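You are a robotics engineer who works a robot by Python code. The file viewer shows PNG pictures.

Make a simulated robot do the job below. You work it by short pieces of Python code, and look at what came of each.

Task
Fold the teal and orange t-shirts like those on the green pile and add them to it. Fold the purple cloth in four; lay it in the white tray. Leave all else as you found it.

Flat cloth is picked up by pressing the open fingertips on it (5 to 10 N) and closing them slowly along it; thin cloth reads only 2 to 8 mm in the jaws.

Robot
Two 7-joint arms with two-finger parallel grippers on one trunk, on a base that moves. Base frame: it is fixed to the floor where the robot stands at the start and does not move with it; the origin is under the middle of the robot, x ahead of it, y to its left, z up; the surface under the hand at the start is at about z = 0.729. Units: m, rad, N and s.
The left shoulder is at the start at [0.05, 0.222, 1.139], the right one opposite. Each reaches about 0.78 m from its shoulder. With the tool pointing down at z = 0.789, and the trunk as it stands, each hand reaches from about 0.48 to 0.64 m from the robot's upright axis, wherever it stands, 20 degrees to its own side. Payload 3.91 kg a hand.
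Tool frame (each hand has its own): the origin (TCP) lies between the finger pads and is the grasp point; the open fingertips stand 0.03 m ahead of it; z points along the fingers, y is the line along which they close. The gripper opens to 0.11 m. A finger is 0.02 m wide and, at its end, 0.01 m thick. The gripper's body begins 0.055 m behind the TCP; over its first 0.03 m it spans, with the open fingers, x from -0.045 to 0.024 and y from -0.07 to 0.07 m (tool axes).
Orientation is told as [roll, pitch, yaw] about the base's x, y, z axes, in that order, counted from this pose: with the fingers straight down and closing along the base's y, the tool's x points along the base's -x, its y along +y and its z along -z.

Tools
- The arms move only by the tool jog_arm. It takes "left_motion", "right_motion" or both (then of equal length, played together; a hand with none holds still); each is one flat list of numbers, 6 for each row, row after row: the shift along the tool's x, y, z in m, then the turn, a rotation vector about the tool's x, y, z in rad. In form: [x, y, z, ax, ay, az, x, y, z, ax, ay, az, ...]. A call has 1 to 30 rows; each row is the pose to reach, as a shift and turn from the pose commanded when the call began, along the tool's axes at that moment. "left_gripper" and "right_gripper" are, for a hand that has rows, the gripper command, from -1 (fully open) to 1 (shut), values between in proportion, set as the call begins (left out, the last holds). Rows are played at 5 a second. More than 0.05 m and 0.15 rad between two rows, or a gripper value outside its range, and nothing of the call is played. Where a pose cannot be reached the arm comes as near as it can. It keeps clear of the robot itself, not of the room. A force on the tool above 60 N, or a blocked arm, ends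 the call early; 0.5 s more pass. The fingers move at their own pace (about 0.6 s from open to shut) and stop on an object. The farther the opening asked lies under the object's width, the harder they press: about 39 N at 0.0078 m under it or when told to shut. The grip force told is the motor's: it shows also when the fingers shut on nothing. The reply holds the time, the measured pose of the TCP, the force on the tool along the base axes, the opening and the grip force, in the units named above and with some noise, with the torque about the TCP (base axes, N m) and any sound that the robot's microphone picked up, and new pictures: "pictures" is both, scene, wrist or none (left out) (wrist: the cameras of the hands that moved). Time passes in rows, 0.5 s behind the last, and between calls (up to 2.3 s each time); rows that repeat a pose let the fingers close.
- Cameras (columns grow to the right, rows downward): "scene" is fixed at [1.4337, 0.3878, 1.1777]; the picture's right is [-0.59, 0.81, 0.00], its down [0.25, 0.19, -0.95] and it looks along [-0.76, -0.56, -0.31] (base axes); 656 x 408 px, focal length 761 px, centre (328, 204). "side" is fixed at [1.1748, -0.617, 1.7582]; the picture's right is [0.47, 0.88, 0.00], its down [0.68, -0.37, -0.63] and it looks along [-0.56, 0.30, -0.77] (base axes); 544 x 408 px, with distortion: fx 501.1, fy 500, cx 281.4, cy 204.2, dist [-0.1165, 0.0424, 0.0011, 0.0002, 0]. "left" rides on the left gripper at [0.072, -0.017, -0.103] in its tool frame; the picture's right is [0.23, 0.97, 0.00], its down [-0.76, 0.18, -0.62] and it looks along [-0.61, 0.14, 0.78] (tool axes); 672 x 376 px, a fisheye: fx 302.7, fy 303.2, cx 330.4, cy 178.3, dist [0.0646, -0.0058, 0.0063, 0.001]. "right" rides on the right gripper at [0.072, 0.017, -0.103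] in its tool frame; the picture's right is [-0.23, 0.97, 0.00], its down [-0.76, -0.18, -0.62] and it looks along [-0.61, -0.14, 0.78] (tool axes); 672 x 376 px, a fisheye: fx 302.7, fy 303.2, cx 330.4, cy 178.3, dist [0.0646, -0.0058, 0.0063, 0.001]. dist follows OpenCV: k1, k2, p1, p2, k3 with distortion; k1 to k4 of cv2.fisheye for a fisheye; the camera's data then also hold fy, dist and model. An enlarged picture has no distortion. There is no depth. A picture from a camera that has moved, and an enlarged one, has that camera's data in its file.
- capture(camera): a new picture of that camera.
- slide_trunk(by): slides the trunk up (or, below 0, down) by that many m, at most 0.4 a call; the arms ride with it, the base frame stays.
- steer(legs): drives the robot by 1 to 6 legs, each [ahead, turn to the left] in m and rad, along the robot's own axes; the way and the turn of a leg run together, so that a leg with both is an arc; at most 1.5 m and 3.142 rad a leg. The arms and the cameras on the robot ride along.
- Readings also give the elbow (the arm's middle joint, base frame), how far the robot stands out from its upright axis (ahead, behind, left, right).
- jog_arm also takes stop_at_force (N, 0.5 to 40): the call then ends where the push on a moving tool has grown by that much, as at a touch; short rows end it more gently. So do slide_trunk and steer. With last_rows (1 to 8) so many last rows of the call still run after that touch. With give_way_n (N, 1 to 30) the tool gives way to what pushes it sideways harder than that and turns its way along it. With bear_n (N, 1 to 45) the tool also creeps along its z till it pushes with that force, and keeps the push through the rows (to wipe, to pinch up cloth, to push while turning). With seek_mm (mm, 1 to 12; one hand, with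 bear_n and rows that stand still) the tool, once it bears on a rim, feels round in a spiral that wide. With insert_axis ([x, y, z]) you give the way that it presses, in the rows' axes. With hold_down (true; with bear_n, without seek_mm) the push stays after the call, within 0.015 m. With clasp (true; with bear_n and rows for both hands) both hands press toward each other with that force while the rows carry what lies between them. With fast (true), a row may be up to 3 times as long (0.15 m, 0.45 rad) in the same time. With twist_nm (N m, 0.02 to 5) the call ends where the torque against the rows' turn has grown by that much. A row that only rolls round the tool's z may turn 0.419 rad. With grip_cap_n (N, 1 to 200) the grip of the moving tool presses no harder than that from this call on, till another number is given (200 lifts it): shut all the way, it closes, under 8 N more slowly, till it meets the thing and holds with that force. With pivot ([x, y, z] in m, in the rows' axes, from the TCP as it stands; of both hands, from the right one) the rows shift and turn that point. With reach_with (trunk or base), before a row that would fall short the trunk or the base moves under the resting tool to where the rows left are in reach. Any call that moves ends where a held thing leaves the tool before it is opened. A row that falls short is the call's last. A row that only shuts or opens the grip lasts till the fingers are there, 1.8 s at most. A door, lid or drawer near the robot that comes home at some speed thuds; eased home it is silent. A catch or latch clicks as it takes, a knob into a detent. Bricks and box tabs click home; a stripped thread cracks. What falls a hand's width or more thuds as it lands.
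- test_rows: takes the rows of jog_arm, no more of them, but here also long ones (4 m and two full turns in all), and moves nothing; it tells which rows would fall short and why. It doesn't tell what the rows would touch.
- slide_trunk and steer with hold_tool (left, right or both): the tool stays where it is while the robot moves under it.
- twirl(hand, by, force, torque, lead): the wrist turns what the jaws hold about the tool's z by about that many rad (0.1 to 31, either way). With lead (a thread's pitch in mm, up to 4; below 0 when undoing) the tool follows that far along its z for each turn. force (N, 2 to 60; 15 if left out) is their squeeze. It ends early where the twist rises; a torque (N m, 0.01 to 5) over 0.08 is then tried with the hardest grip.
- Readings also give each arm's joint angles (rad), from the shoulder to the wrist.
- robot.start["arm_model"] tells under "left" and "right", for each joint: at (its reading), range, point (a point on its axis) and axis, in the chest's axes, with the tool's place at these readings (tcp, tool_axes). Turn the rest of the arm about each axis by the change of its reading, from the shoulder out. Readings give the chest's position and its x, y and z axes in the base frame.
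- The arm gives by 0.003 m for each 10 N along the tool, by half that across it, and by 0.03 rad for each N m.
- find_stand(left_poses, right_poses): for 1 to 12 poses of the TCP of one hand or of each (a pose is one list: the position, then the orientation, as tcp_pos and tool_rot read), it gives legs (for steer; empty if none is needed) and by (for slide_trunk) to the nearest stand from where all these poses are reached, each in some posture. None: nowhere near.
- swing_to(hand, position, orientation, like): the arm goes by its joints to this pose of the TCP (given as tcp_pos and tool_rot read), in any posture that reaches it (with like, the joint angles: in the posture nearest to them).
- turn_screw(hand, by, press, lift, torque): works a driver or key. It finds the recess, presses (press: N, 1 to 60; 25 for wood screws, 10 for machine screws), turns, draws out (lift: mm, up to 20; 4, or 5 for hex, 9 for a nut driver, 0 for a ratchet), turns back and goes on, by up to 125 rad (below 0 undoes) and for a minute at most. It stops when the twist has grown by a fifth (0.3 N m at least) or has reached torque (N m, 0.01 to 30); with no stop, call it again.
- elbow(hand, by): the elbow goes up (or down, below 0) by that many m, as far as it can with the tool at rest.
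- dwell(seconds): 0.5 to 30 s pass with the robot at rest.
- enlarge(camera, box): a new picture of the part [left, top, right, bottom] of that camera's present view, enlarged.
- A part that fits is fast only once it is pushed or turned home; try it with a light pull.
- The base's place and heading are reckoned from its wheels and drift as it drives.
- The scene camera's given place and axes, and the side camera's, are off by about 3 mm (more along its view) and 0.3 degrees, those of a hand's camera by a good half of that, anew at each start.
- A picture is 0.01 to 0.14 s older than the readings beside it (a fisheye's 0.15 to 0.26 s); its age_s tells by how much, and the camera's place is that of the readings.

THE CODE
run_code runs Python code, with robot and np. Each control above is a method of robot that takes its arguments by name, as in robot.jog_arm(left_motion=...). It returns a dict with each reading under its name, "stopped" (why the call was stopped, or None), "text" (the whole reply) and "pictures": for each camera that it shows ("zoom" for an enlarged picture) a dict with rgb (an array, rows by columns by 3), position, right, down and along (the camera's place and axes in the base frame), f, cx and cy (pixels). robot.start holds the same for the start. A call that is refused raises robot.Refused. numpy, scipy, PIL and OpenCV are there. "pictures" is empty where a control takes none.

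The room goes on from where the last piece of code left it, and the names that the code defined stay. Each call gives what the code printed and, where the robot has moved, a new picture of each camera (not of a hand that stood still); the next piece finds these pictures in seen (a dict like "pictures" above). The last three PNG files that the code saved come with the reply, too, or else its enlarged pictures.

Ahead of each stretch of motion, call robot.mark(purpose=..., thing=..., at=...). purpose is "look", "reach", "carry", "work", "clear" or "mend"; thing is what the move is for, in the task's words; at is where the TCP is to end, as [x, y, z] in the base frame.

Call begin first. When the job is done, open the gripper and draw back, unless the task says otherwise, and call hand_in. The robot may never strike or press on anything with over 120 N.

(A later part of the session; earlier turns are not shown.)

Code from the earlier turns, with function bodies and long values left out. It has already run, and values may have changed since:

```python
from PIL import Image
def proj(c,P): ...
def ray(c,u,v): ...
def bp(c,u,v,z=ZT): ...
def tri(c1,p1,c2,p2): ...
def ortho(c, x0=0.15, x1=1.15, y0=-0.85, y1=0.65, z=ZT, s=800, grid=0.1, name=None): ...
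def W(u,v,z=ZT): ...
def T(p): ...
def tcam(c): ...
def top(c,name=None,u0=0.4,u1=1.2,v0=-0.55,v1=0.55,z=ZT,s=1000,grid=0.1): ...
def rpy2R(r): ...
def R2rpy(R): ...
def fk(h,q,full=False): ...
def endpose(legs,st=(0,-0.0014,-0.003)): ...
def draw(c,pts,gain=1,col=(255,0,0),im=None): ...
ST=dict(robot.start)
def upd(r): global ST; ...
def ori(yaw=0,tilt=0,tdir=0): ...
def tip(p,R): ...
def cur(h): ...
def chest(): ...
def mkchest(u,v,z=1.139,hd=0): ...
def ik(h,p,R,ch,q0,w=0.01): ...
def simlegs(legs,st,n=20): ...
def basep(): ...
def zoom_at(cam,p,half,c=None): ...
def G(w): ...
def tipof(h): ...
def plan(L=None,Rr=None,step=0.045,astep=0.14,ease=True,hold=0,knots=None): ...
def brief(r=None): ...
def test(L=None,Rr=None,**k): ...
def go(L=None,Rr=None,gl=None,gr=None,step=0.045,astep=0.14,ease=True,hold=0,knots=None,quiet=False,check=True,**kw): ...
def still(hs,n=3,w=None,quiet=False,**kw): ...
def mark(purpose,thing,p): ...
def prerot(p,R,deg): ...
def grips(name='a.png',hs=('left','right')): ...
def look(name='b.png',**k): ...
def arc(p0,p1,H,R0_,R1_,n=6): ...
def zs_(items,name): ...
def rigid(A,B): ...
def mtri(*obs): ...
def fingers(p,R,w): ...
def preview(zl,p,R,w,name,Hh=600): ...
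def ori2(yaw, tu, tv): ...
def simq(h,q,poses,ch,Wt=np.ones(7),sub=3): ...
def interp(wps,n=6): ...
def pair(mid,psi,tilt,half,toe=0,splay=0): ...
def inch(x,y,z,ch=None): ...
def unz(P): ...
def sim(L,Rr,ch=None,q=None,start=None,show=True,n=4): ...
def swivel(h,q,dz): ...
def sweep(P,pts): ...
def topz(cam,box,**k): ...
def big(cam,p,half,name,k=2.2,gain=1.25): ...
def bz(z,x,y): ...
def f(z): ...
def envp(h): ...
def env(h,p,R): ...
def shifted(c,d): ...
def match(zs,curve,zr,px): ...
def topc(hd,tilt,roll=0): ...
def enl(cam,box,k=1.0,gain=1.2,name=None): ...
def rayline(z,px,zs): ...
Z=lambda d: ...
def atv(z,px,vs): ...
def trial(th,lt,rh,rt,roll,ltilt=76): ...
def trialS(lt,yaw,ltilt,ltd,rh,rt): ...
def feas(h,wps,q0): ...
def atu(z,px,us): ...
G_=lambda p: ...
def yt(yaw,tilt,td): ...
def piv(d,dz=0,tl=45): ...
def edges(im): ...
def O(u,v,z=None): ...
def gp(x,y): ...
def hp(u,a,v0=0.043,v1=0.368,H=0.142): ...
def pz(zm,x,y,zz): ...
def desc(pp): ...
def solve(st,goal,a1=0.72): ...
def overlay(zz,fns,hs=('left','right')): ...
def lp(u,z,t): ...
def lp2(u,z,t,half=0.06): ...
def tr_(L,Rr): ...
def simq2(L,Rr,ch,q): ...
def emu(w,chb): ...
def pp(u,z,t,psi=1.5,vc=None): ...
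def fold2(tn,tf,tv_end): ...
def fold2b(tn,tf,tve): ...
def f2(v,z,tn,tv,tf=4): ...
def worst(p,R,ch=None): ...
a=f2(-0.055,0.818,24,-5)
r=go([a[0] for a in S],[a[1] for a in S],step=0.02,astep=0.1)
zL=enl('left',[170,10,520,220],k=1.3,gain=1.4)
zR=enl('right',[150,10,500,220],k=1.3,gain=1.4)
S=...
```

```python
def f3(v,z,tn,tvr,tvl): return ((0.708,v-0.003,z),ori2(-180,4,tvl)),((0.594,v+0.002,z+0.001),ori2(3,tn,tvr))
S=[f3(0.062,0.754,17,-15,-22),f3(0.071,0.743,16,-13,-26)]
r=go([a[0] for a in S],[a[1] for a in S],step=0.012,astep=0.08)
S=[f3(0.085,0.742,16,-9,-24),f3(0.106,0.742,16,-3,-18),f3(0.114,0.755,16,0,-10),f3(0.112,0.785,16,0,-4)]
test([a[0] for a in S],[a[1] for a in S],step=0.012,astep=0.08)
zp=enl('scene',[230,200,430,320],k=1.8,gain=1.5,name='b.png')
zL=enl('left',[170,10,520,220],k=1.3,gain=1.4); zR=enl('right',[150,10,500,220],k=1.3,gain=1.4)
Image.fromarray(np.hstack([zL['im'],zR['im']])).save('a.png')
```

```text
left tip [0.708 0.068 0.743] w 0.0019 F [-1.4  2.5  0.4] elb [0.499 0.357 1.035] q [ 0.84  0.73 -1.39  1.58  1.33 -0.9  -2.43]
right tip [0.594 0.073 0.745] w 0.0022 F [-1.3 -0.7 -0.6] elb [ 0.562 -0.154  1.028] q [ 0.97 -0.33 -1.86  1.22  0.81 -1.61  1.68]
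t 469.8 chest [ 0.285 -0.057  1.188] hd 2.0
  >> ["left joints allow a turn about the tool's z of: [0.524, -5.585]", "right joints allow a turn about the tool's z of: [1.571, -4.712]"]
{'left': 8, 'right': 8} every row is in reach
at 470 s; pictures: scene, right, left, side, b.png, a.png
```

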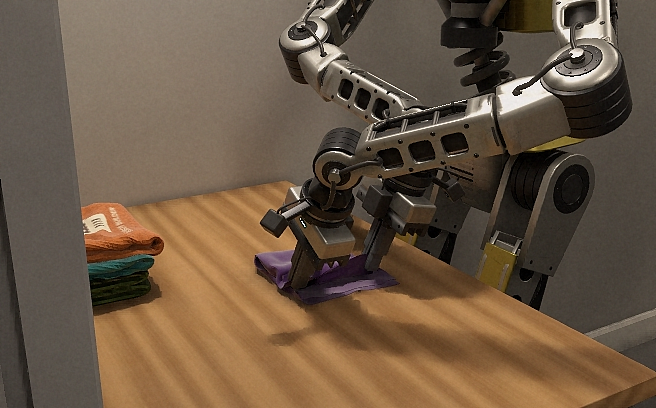

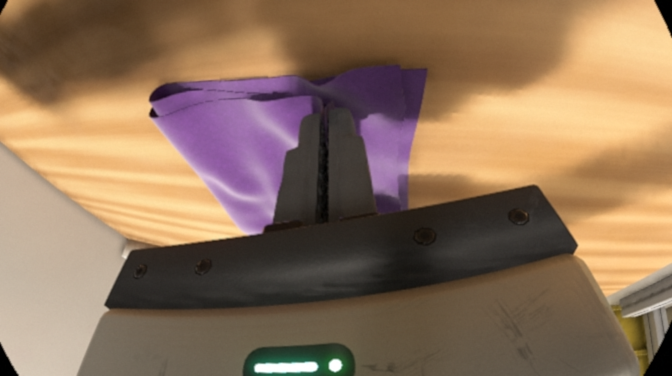

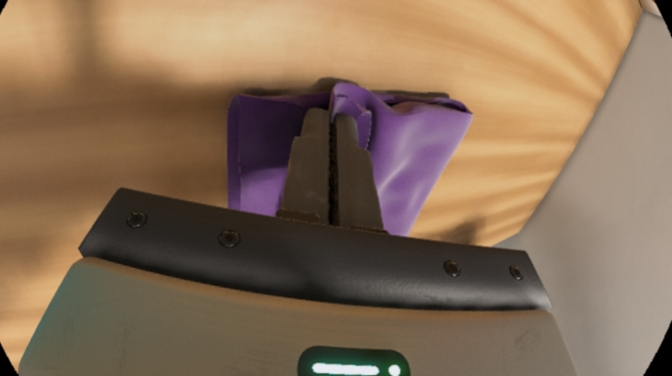

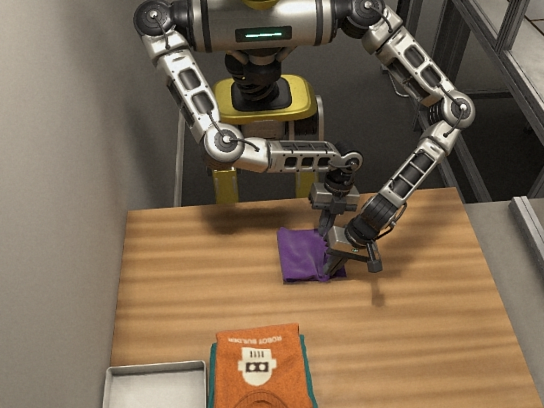

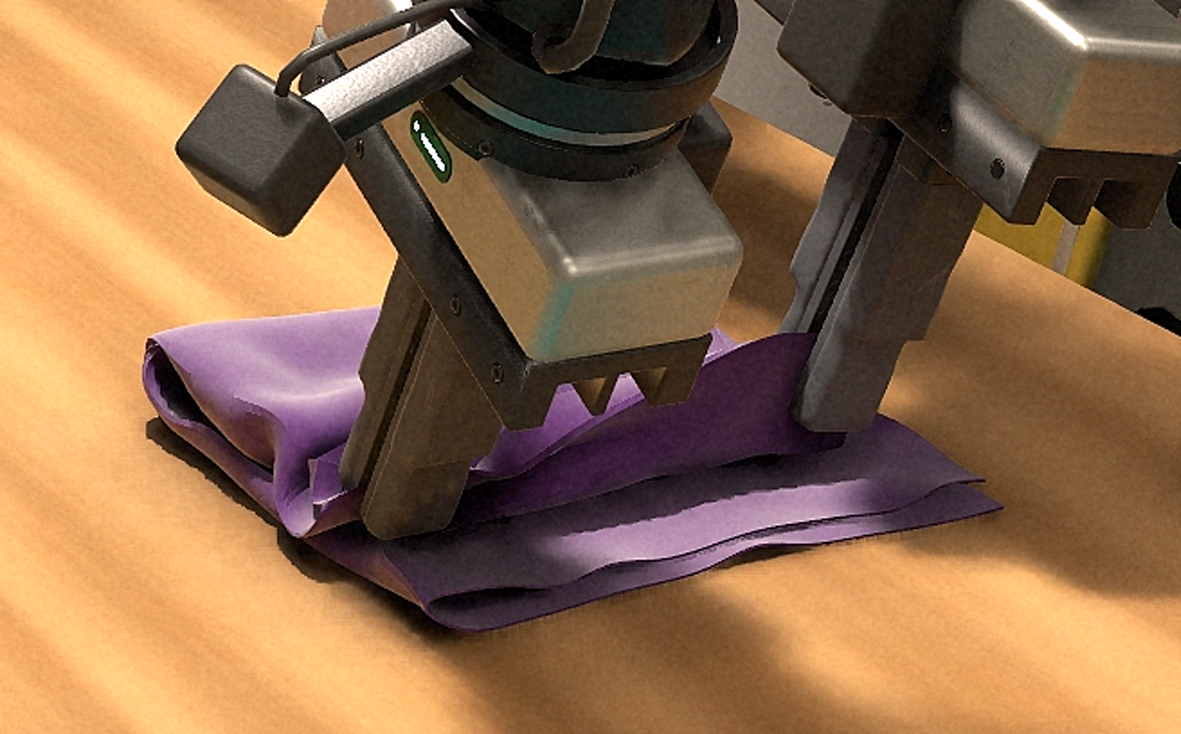

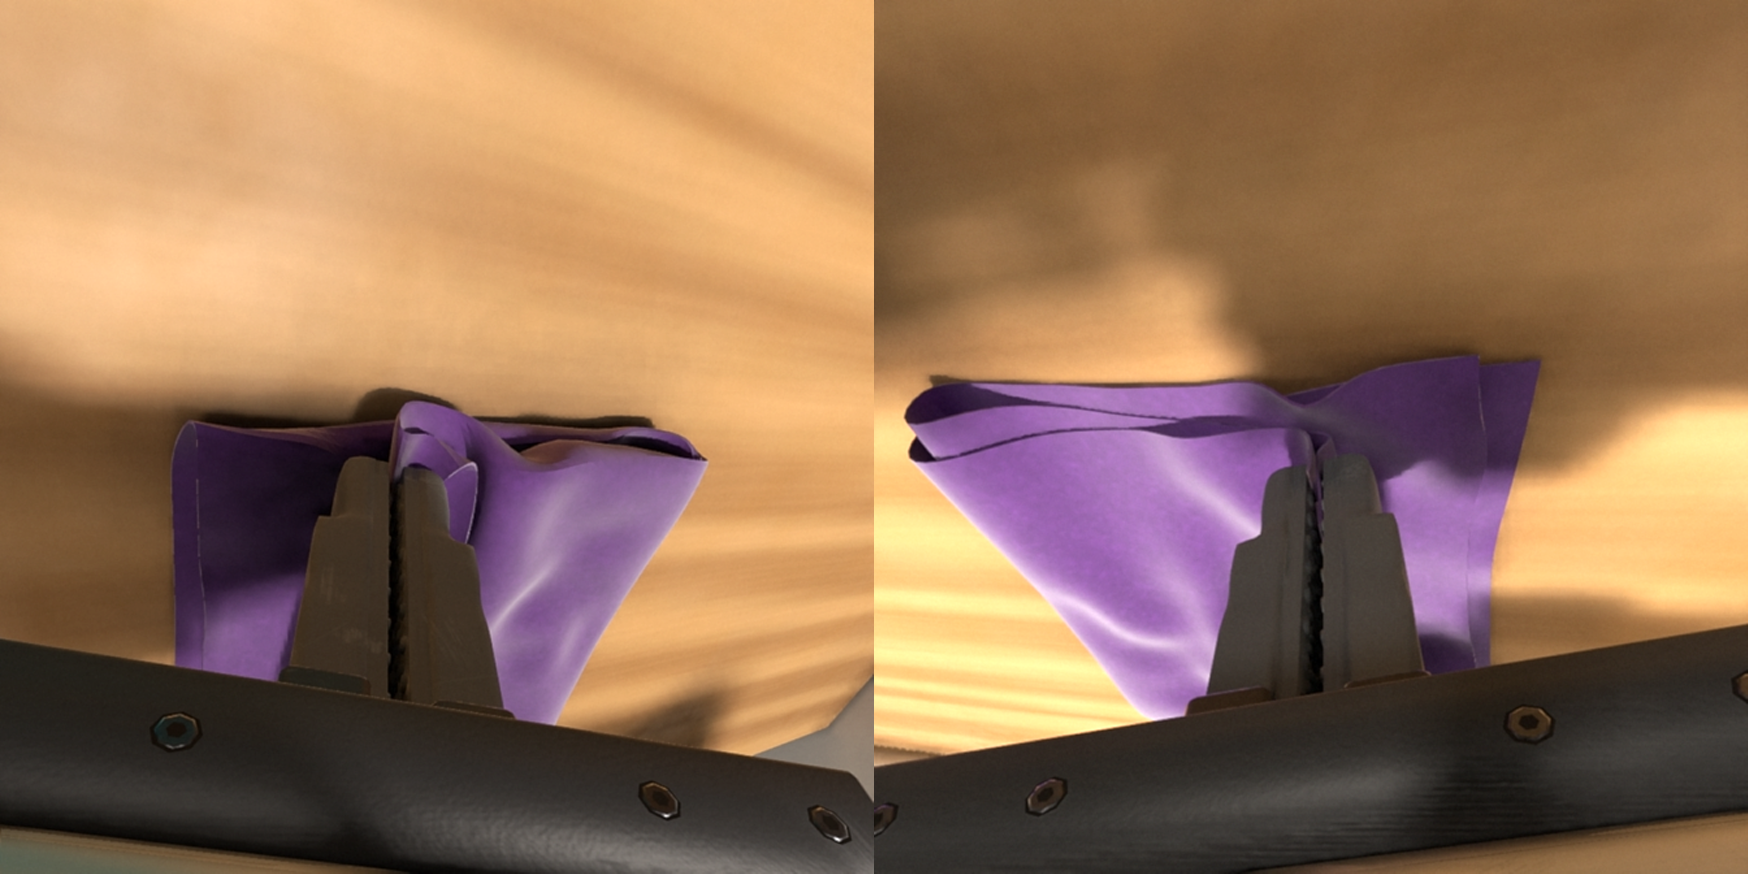

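```python
mark('clear','purple cloth',(0.65,0.11,0.785))
S=[f3(0.083,0.743,16,-10,-24),f3(0.103,0.744,16,-4,-18),f3(0.110,0.757,16,-1,-10),f3(0.106,0.785,16,0,-4)]
r=go([a[0] for a in S],[a[1] for a in S],gl=0.016,gr=0.016,step=0.013,astep=0.08)
zp=enl('scene',[230,200,430,320],k=1.8,gain=1.5,name='b.png')
zL=enl('left',[170,10,520,220],k=1.3,gain=1.4); zR=enl('right',[150,10,500,220],k=1.3,gain=1.4)
Image.fromarray(np.hstack([zL['im'],zR['im']])).save('a.png')
c=look('c.png',u0=0.52,u1=0.78,v0=-0.12,v1=0.18,s=3000,grid=0.05)
```

```text
left tip [0.708 0.103 0.784] w 0.0158 F [-1.8  1.7 -0.2] elb [0.531 0.349 1.068] q [ 1.04  0.7  -1.49  1.72  1.11 -1.27 -2.12]
right tip [0.595 0.107 0.785] w 0.0164 F [-1.7 -1.2 -0.7] elb [ 0.577 -0.175  1.035] q [ 1.01 -0.26 -1.75  1.41  0.76 -1.54  1.75]
t 471.8 chest [ 0.285 -0.057  1.188] hd 2.0
  >> ["left joints allow a turn about the tool's z of: [0.873, -5.585]", "right joints allow a turn about the tool's z of: [1.571, -4.887]"]
at 472 s; pictures: scene, right, left, side, b.png, a.png, c.png
```

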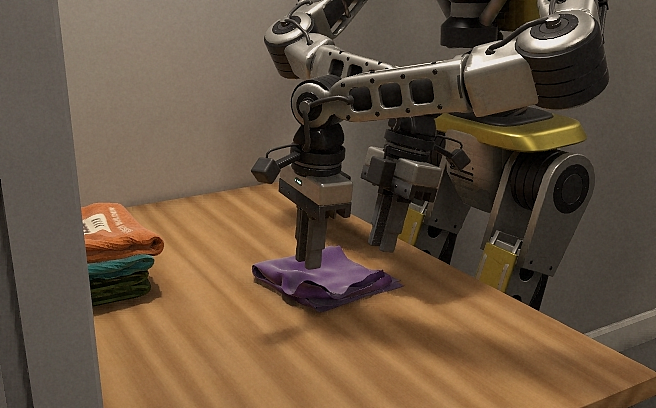

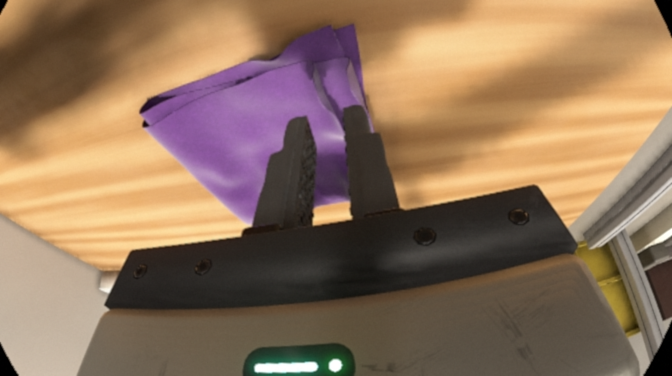

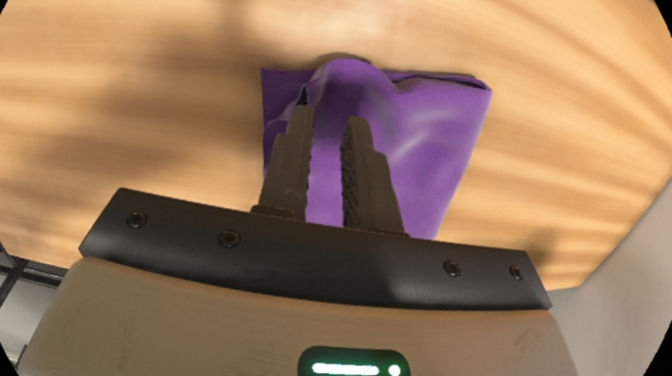

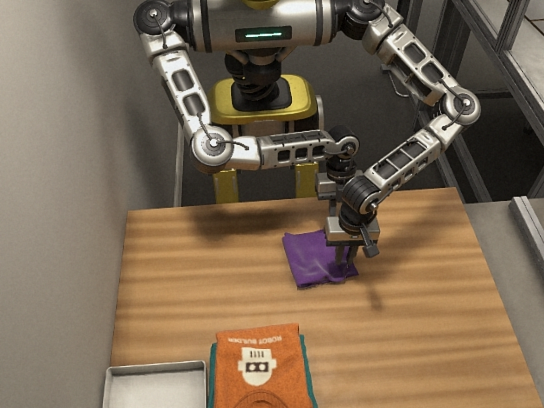

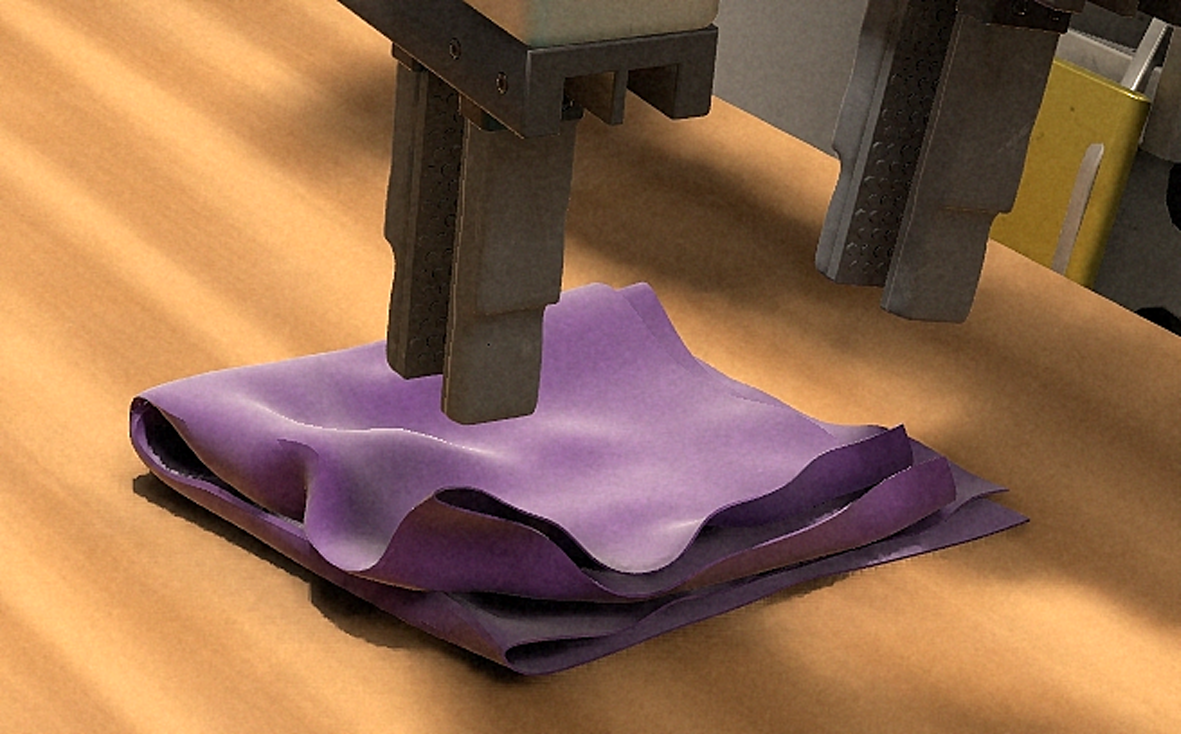

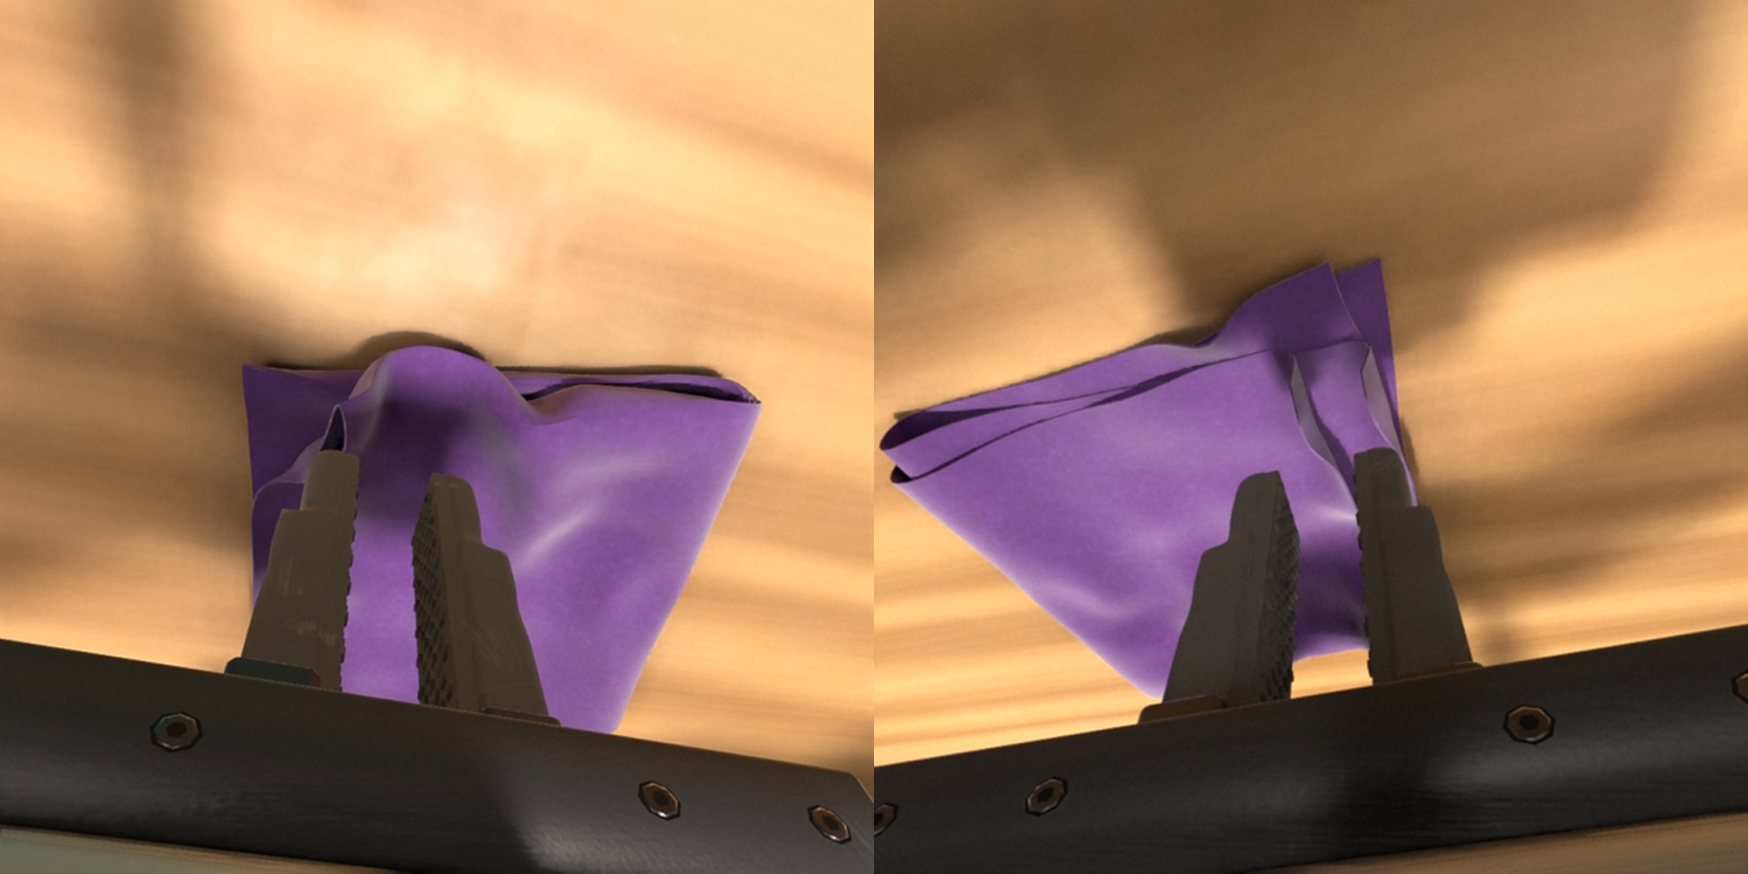

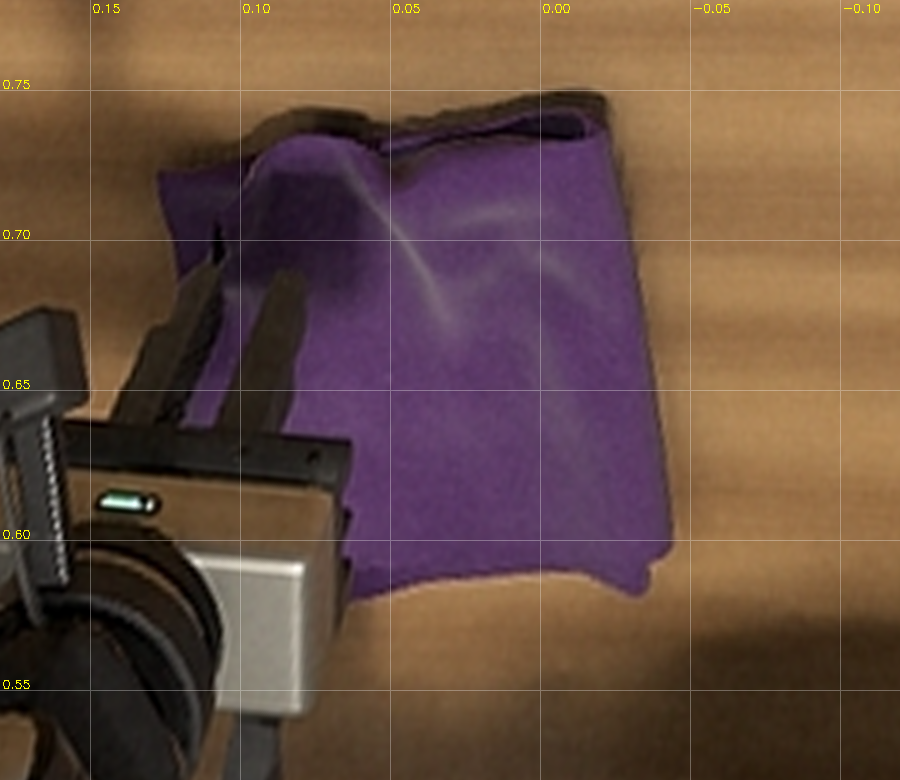

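```python
for p,zz in [((243,366),0.735),((760,402),0.744),((730,378),0.734),((420,346),0.737)]: print('L',p,pz(zL,*p,zz))
for p,zz in [((505,259),0.7305),((453,262),0.733),((8,445),0.738),((17,482),0.74),((400,350),0.736)]: print('R',p,pz(zR,*p,zz))
print('far curl',mtri(bz(zL,338,404),bz(zp,440,492)),'near curls',mtri(bz(zR,420,355),bz(zp,903,425)),mtri(bz(zR,494,345),bz(zp,946,458)))
```

```text
L (243, 366) [0.717 0.145 0.735]
L (760, 402) [ 0.741 -0.008  0.744]
L (730, 378) [ 0.744 -0.002  0.734]
L (420, 346) [0.733 0.097 0.737]
R (505, 259) [0.57  0.128 0.73 ]
R (453, 262) [0.567 0.115 0.733]
R (8, 445) [ 0.592 -0.029  0.738]
R (17, 482) [ 0.604 -0.035  0.74 ]
R (400, 350) [0.586 0.097 0.736]
far curl (array([0.729, 0.118, 0.774]), [0.0045, 0.0045]) near curls (array([0.588, 0.098, 0.746]), [0.007, 0.007]) (array([0.59 , 0.118, 0.746]), [0.007, 0.007])
at 472 s; pictures: none, as the robot has not moved
```

```python
mark('work','purple cloth',(0.657,0.095,0.734))
RL=Z(8)@ori2(-180,2,2);RR_=Z(8)@ori2(0,13,2)
L=[((0.714,0.078,0.778),Z(5)@ori2(-180,3,0)),((0.716,0.068,0.755),RL),((0.716,0.068,0.737),RL)]
Rr=[((0.603,0.066,0.778),Z(6)@ori2(0,14,1)),((0.606,0.052,0.756),RR_),((0.606,0.052,0.739),RR_)]
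sim(L,Rr)
r=go(L,Rr,gl=0,gr=0,step=0.025,quiet=True)
r=still(('left','right'),n=3,bear_n=6)
pl,pr=tipof('left'),tipof('right'); d=np.array([-0.139,0.99,0.035])*0.033
r=go([(pl+d,None)],[(pr+d,None)],gl=0.066,gr=0.066,step=0.0175,ease=False,hold=2,bear_n=6)
zp=enl('scene',[230,200,430,320],k=1.8,gain=1.5,name='b.png')
zL=enl('left',[170,10,520,220],k=1.3,gain=1.4); zR=enl('right',[150,10,500,220],k=1.3,gain=1.4)
Image.fromarray(np.hstack([zL['im'],zR['im']])).save('a.png')
```

```text
left elbow v 0.289..0.341 zmin 1.041 err 0.0000 0.000 end q [ 1.    0.46 -1.55  1.48  1.03 -1.33 -1.94] elb [0.556 0.289 1.041]
right elbow v -0.244..-0.188 zmin 1.018 err 0.0001 0.000 end q [ 0.98 -0.03 -1.79  1.54  0.74 -1.36  1.64] elb [ 0.585 -0.242  1.018]
left tip [0.717 0.068 0.735] w 0.0 F [0.3 2.2 2.8] elb [0.555 0.287 1.039] q [ 1.    0.46 -1.54  1.47  1.02 -1.32 -1.95]
right tip [0.607 0.054 0.735] w 0.0 F [-1.  -2.2  4.2] elb [ 0.583 -0.242  1.017] q [ 0.97 -0.03 -1.8   1.52  0.73 -1.34  1.64]
t 474.9 chest [ 0.285 -0.057  1.189] hd 2.0
  >> ["left joints allow a turn about the tool's z of: [1.047, -5.585]", "right joints allow a turn about the tool's z of: [1.92, -5.061]"]
left tip [0.713 0.1   0.733] w 0.066 F [0.3 2.4 2.7] elb [0.543 0.313 1.043] q [ 0.99  0.55 -1.54  1.52  1.02 -1.3  -1.98]
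right tip [0.603 0.085 0.735] w 0.066 F [-1.4 -2.   3.6] elb [ 0.575 -0.208  1.015] q [ 0.95 -0.14 -1.78  1.4   0.74 -1.36  1.61]
t 476.0 chest [ 0.285 -0.057  1.189] hd 2.0
  >> ["left joints allow a turn about the tool's z of: [1.047, -5.585]", "right joints allow a turn about the tool's z of: [1.745, -4.887]"]
at 476 s; pictures: scene, right, left, side, b.png, a.png
```

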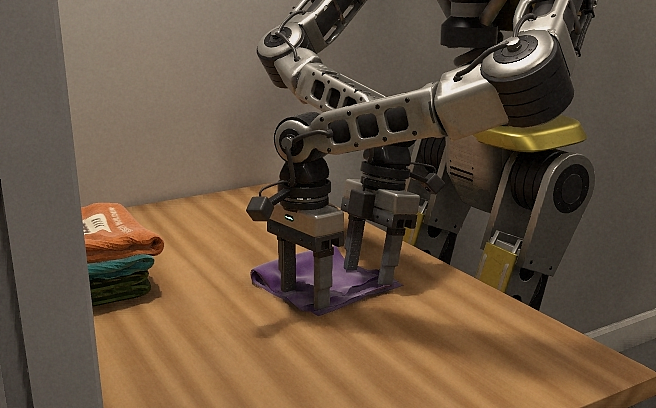

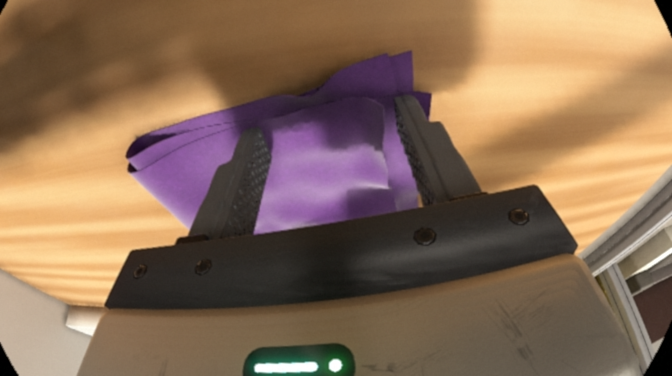

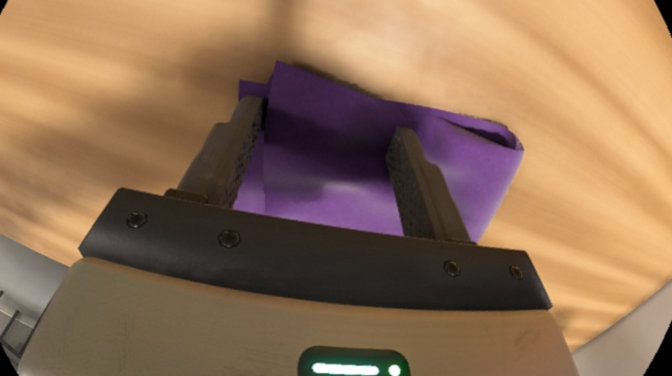

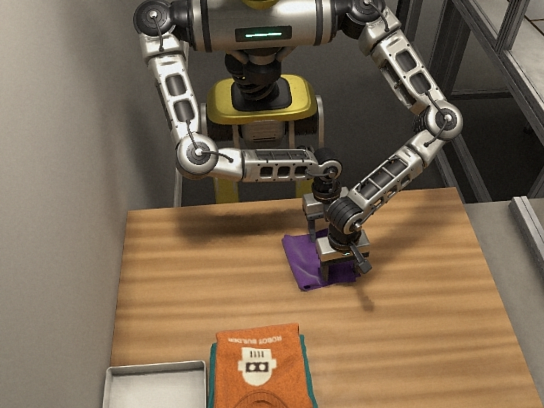

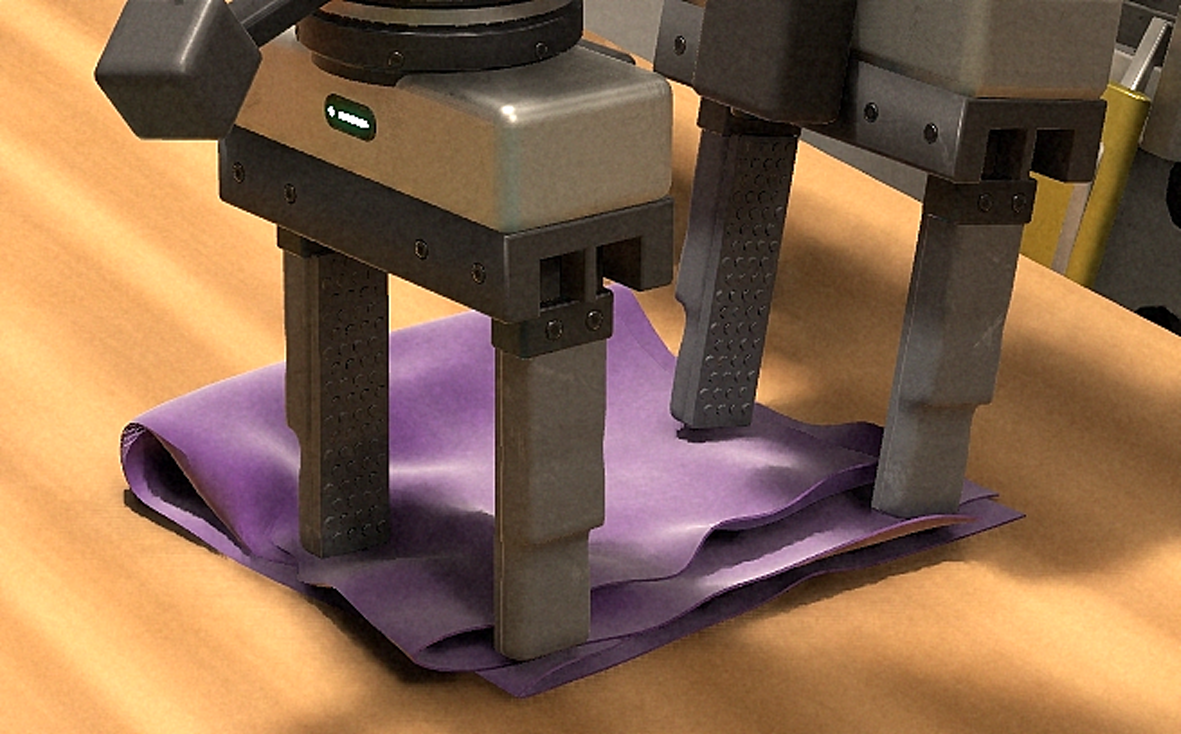

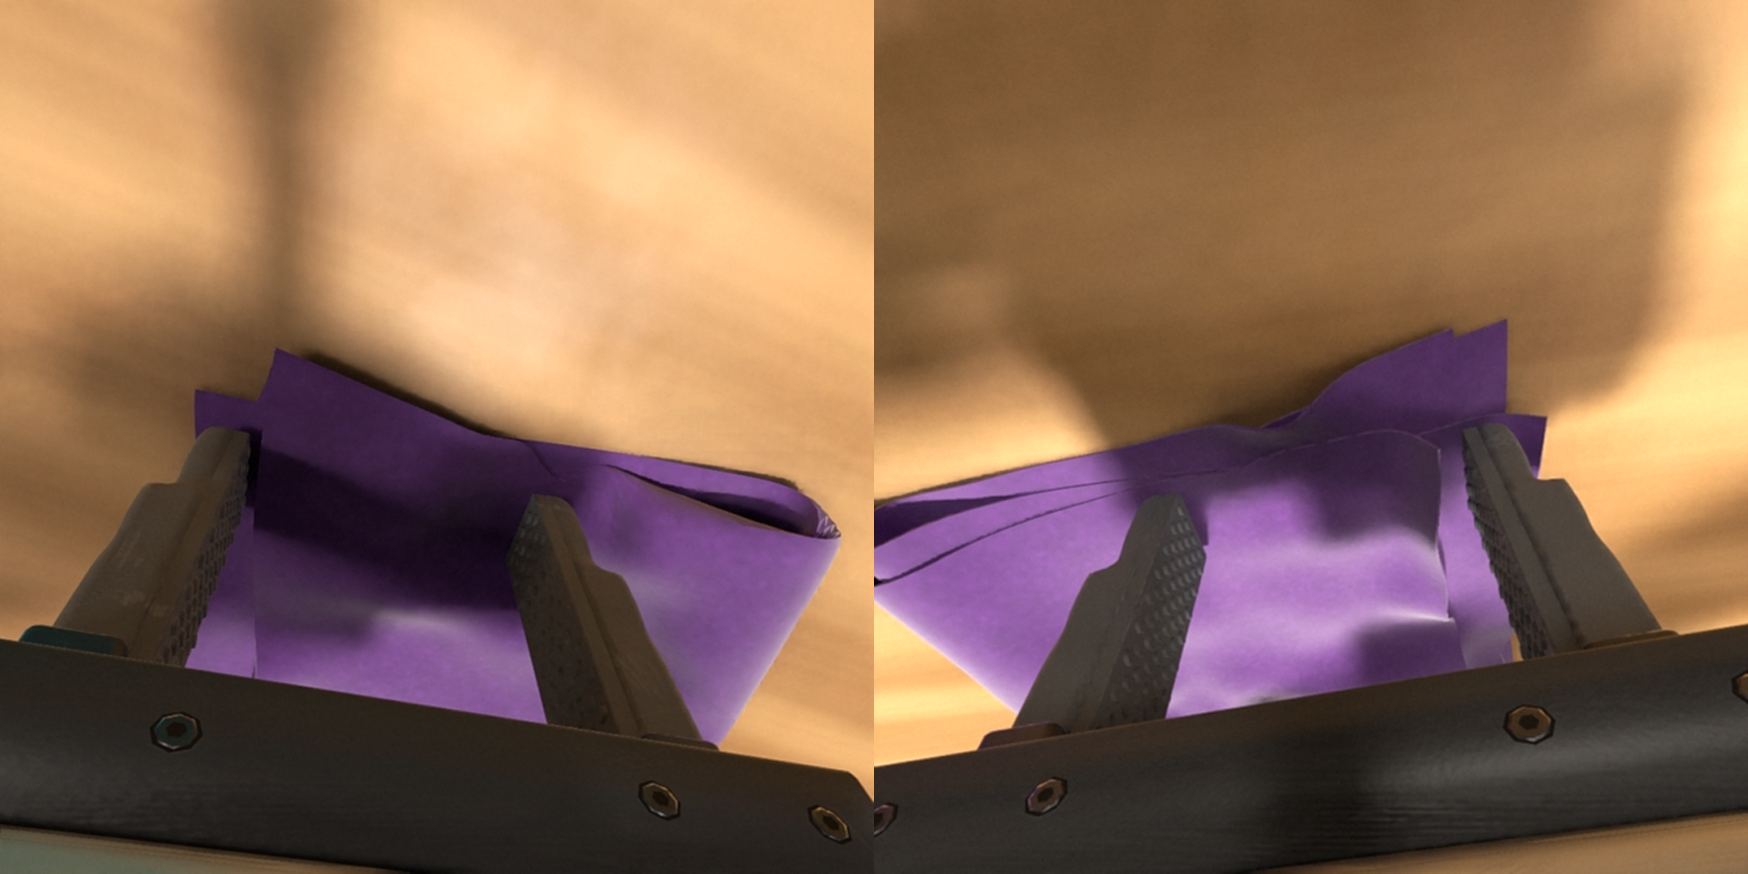

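```python
zt=enl('side',[90,345,230,408],k=1.7,gain=1.0,name='a.png')
def hipd(e,ch=None):
    cp,cR=ch or chest(); l=cR.T@(e-cp); return float(np.hypot(l[0],l[1]))
def one(p,psi,tilt): return (np.array(p,float),ori(psi-90,tilt,psi))
def simr(w,q,ch=None):
    ch=ch or chest(); P,Rt=fk('right',q); R=ch[1]@Rt; s=(ch[0]+ch[1]@P+0.03*R[:,2],R)
    o=simq('right',q,interp([s]+w,4),ch)
    for x,ww in zip(o[3::4],w): print(np.round(ww[0],3),'q',x[0].round(2),'elb',x[1].round(3),'hip %.3f'%hipd(x[1],ch),'worst',worst(*ww,ch),'err %.3f'%x[2])
    return o[-1][0]
q=simr([(np.array([0.61,0.075,0.775]),Z(8)@ori2(0,12,2)),(np.array([0.668,-0.005,0.78]),Z(9)@ori2(0,0,4)),(np.array([0.668,0.008,0.734]),Z(9)@ori2(0,0,4))],ST['right_joint angles'])
for dz in (-0.06,-0.09,-0.12):
    q2=swivel('right',q,dz); ch=chest(); e=ch[0]+ch[1]@fk('right',q2,True)[2][3]; print('dz',dz,q2.round(2),e,hipd(e))
    simr([one((0.69,0.012,0.82),92,12),one((0.77,0.0,0.93),62,35),one((0.89,-0.10,0.99),27,55),one((0.98,-0.25,0.99),6,65),one((1.05,-0.32,0.93),1.5,68),one((1.07,-0.32,0.87),1.5,66),one((1.0,-0.32,0.79),1.5,44),one((0.96,-0.32,0.745),1.5,30)],q2)
```

```text
[0.61  0.075 0.775] q [ 1.02 -0.09 -1.72  1.52  0.81 -1.43  1.6 ] elb [ 0.59  -0.224  1.031] hip 0.347 worst -0.228 err 0.000
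[ 0.668 -0.005  0.78 ] q [ 1.07  0.16 -1.59  1.49  1.11 -1.37  1.24] elb [ 0.604 -0.297  1.047] hip 0.399 worst -0.297 err 0.000
[0.668 0.008 0.734] q [ 1.01  0.09 -1.63  1.33  1.07 -1.28  1.19] elb [ 0.593 -0.275  1.028] hip 0.378 worst -0.276 err 0.000
dz -0.06 [ 0.72  0.05 -1.23  1.33  0.72 -1.51  1.  ] [ 0.543 -0.266  0.969] 0.3322327771574703
[0.69  0.012 0.82 ] q [ 0.78  0.11 -1.07  1.52  0.83 -1.62  1.11] elb [ 0.558 -0.284  0.983] hip 0.355 worst -0.31 err 0.000
[0.77 0.   0.93] q [ 0.74  0.2  -0.76  1.72  0.78 -1.48  1.47] elb [ 0.553 -0.316  0.981] hip 0.373 worst -0.383 err 0.000
[ 0.89 -0.1   0.99] q [ 0.66  0.27 -0.54  1.75  0.41 -1.22  1.81] elb [ 0.537 -0.34   0.971] hip 0.379 worst -0.434 err 0.000
[ 0.98 -0.25  0.99] q [ 0.65  0.34 -0.37  1.52  0.21 -0.92  1.91] elb [ 0.531 -0.365  0.975] hip 0.394 worst -0.461 err 0.000
[ 1.05 -0.32  0.93] q [ 0.78  0.32 -0.37  0.98  0.26 -0.5   1.82] elb [ 0.559 -0.357  1.   ] hip 0.407 worst -0.421 err 0.000
[ 1.07 -0.32  0.87] q [ 0.93  0.24 -0.48  0.51  0.43 -0.23  1.68] elb [ 0.589 -0.33   1.03 ] hip 0.409 worst -0.357 err 0.000
[ 1.   -0.32  0.79] q [ 0.81  0.29 -0.49  0.73  0.44 -0.68  1.72] elb [ 0.565 -0.347  1.002] hip 0.403 worst -0.387 err 0.000
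[ 0.96  -0.32   0.745] q [ 0.84  0.27 -0.5   0.63  0.5  -0.86  1.66] elb [ 0.571 -0.339  1.007] hip 0.402 worst -0.372 err 0.000
dz -0.09 [ 0.53 -0.05 -0.95  1.33  0.45 -1.63  0.82] [ 0.501 -0.241  0.939] 0.2839132774827278
[0.69  0.012 0.82 ] q [ 0.58 -0.04 -0.8   1.52  0.54 -1.78  0.91] elb [ 0.516 -0.246  0.948] hip 0.298 worst -0.31 err 0.000
[0.77 0.   0.93] q [ 0.57 -0.04 -0.48  1.72  0.53 -1.67  1.22] elb [ 0.516 -0.249  0.948] hip 0.301 worst -0.383 err 0.000
[ 0.89 -0.1   0.99] q [ 0.54 -0.02 -0.26  1.75  0.24 -1.32  1.49] elb [ 0.512 -0.261  0.944] hip 0.305 worst -0.434 err 0.000
[ 0.98 -0.25  0.99] q [ 0.59  0.07 -0.05  1.52  0.12 -0.97  1.56] elb [ 0.525 -0.292  0.953] hip 0.336 worst -0.461 err 0.000
[ 1.05 -0.32  0.93] q [ 0.75  0.15 -0.02  0.98  0.23 -0.54  1.46] elb [ 0.559 -0.314  0.987] hip 0.375 worst -0.421 err 0.000
[ 1.07 -0.32  0.87] q [ 0.91  0.14 -0.11  0.51  0.4  -0.27  1.32] elb [ 0.588 -0.31   1.023] hip 0.395 worst -0.357 err 0.000
[ 1.   -0.32  0.79] q [ 0.76  0.15 -0.07  0.73  0.21 -0.73  1.48] elb [ 0.562 -0.312  0.99 ] hip 0.376 worst -0.387 err 0.000
[ 0.96  -0.32   0.745] q [ 0.8   0.14 -0.08  0.63  0.2  -0.9   1.5 ] elb [ 0.568 -0.31   0.997] hip 0.380 worst -0.372 err 0.000
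dz -0.12 [ 0.35 -0.22 -0.65  1.33  0.1  -1.7   0.57] [ 0.454 -0.196  0.924] 0.2185337643836165
[0.69  0.012 0.82 ] q [ 0.41 -0.26 -0.51  1.52  0.17 -1.88  0.63] elb [ 0.469 -0.187  0.934] hip 0.225 worst -0.31 err 0.000
[0.77 0.   0.93] q [ 0.46 -0.35 -0.21  1.72  0.19 -1.79  0.91] elb [ 0.479 -0.167  0.948] hip 0.223 worst -0.383 err 0.000
[ 0.89 -0.1   0.99] q [ 0.5  -0.34  0.02  1.75  0.05 -1.37  1.15] elb [ 0.492 -0.173  0.953] hip 0.237 worst -0.434 err 0.000
[ 0.98 -0.25  0.99] q [ 0.62 -0.2   0.24  1.52  0.02 -0.99  1.22] elb [ 0.525 -0.218  0.961] hip 0.289 worst -0.461 err 0.000
[ 1.05 -0.32  0.93] q [ 0.77 -0.02  0.31  0.98  0.18 -0.58  1.13] elb [ 0.564 -0.27   0.989] hip 0.351 worst -0.421 err 0.000
[ 1.07 -0.32  0.87] q [ 0.91  0.05  0.26  0.51  0.34 -0.31  1.01] elb [ 0.59  -0.29   1.023] hip 0.383 worst -0.357 err 0.000
[ 1.   -0.32  0.79] q [ 0.78  0.    0.32  0.73 -0.01 -0.74  1.26] elb [ 0.566 -0.277  0.991] hip 0.357 worst -0.387 err 0.000
[ 0.96  -0.32   0.745] q [ 0.81  0.02  0.31  0.63 -0.09 -0.91  1.33] elb [ 0.571 -0.281  0.998] hip 0.364 worst -0.372 err 0.000
at 476 s; pictures: a.png
```

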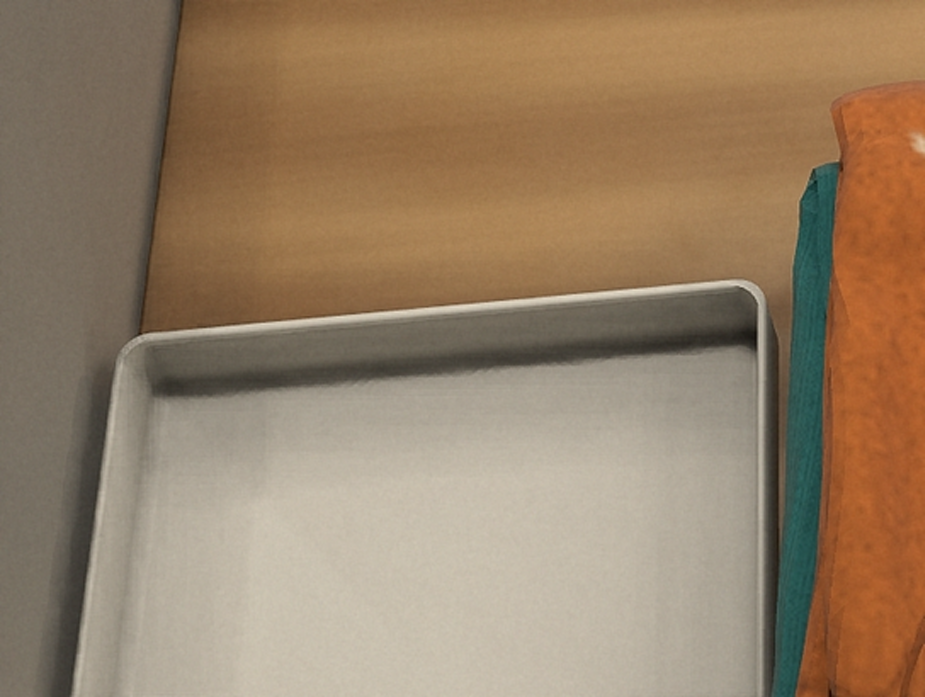

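```python
mark('reach','purple cloth',(0.668,-0.004,0.734))
L=[((0.712,0.102,0.762),None),((0.695,0.20,0.815),Z(8)@ori2(-175,6,0)),((0.66,0.27,0.84),Z(8)@ori2(-165,12,0))]
Rr=[((0.603,0.083,0.764),None),((0.635,0.035,0.788),Z(8)@ori2(0,7,3)),((0.668,-0.003,0.785),Z(9)@ori2(0,1,4))]
sim(L,Rr)
r=go(L,Rr,step=0.035)
zR=enl('right',[150,10,500,220],k=1.3,gain=1.3,name='a.png')
zp=enl('scene',[230,200,430,320],k=1.8,gain=1.5,name='b.png')
c=look('c.png',u0=0.52,u1=0.78,v0=-0.12,v1=0.18,s=3000,grid=0.05)
```

```text
left elbow v 0.315..0.449 zmin 1.047 err 0.0001 0.000 end q [ 1.01  1.28 -1.42  2.08  1.05 -1.19 -1.89] elb [0.408 0.449 1.135]
right elbow v -0.297..-0.210 zmin 1.018 err 0.0000 0.000 end q [ 1.08  0.16 -1.59  1.51  1.1  -1.38  1.26] elb [ 0.605 -0.297  1.049]
left tip [0.66 0.27 0.84] w 0.066 F [0.5 2.4 0.2] elb [0.407 0.449 1.134] q [ 0.99  1.28 -1.4   2.08  1.06 -1.19 -1.9 ]
right tip [ 0.668 -0.003  0.782] w 0.0657 F [-0.7 -1.1 -0.5] elb [ 0.604 -0.299  1.045] q [ 1.07  0.17 -1.58  1.51  1.09 -1.37  1.25]
t 478.1 chest [ 0.285 -0.057  1.188] hd 2.0
  >> ["left joints allow a turn about the tool's z of: [1.047, -4.887]", "right joints allow a turn about the tool's z of: [2.269, -4.363]"]
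at 478 s; pictures: scene, right, left, side, a.png, b.png, c.png
```

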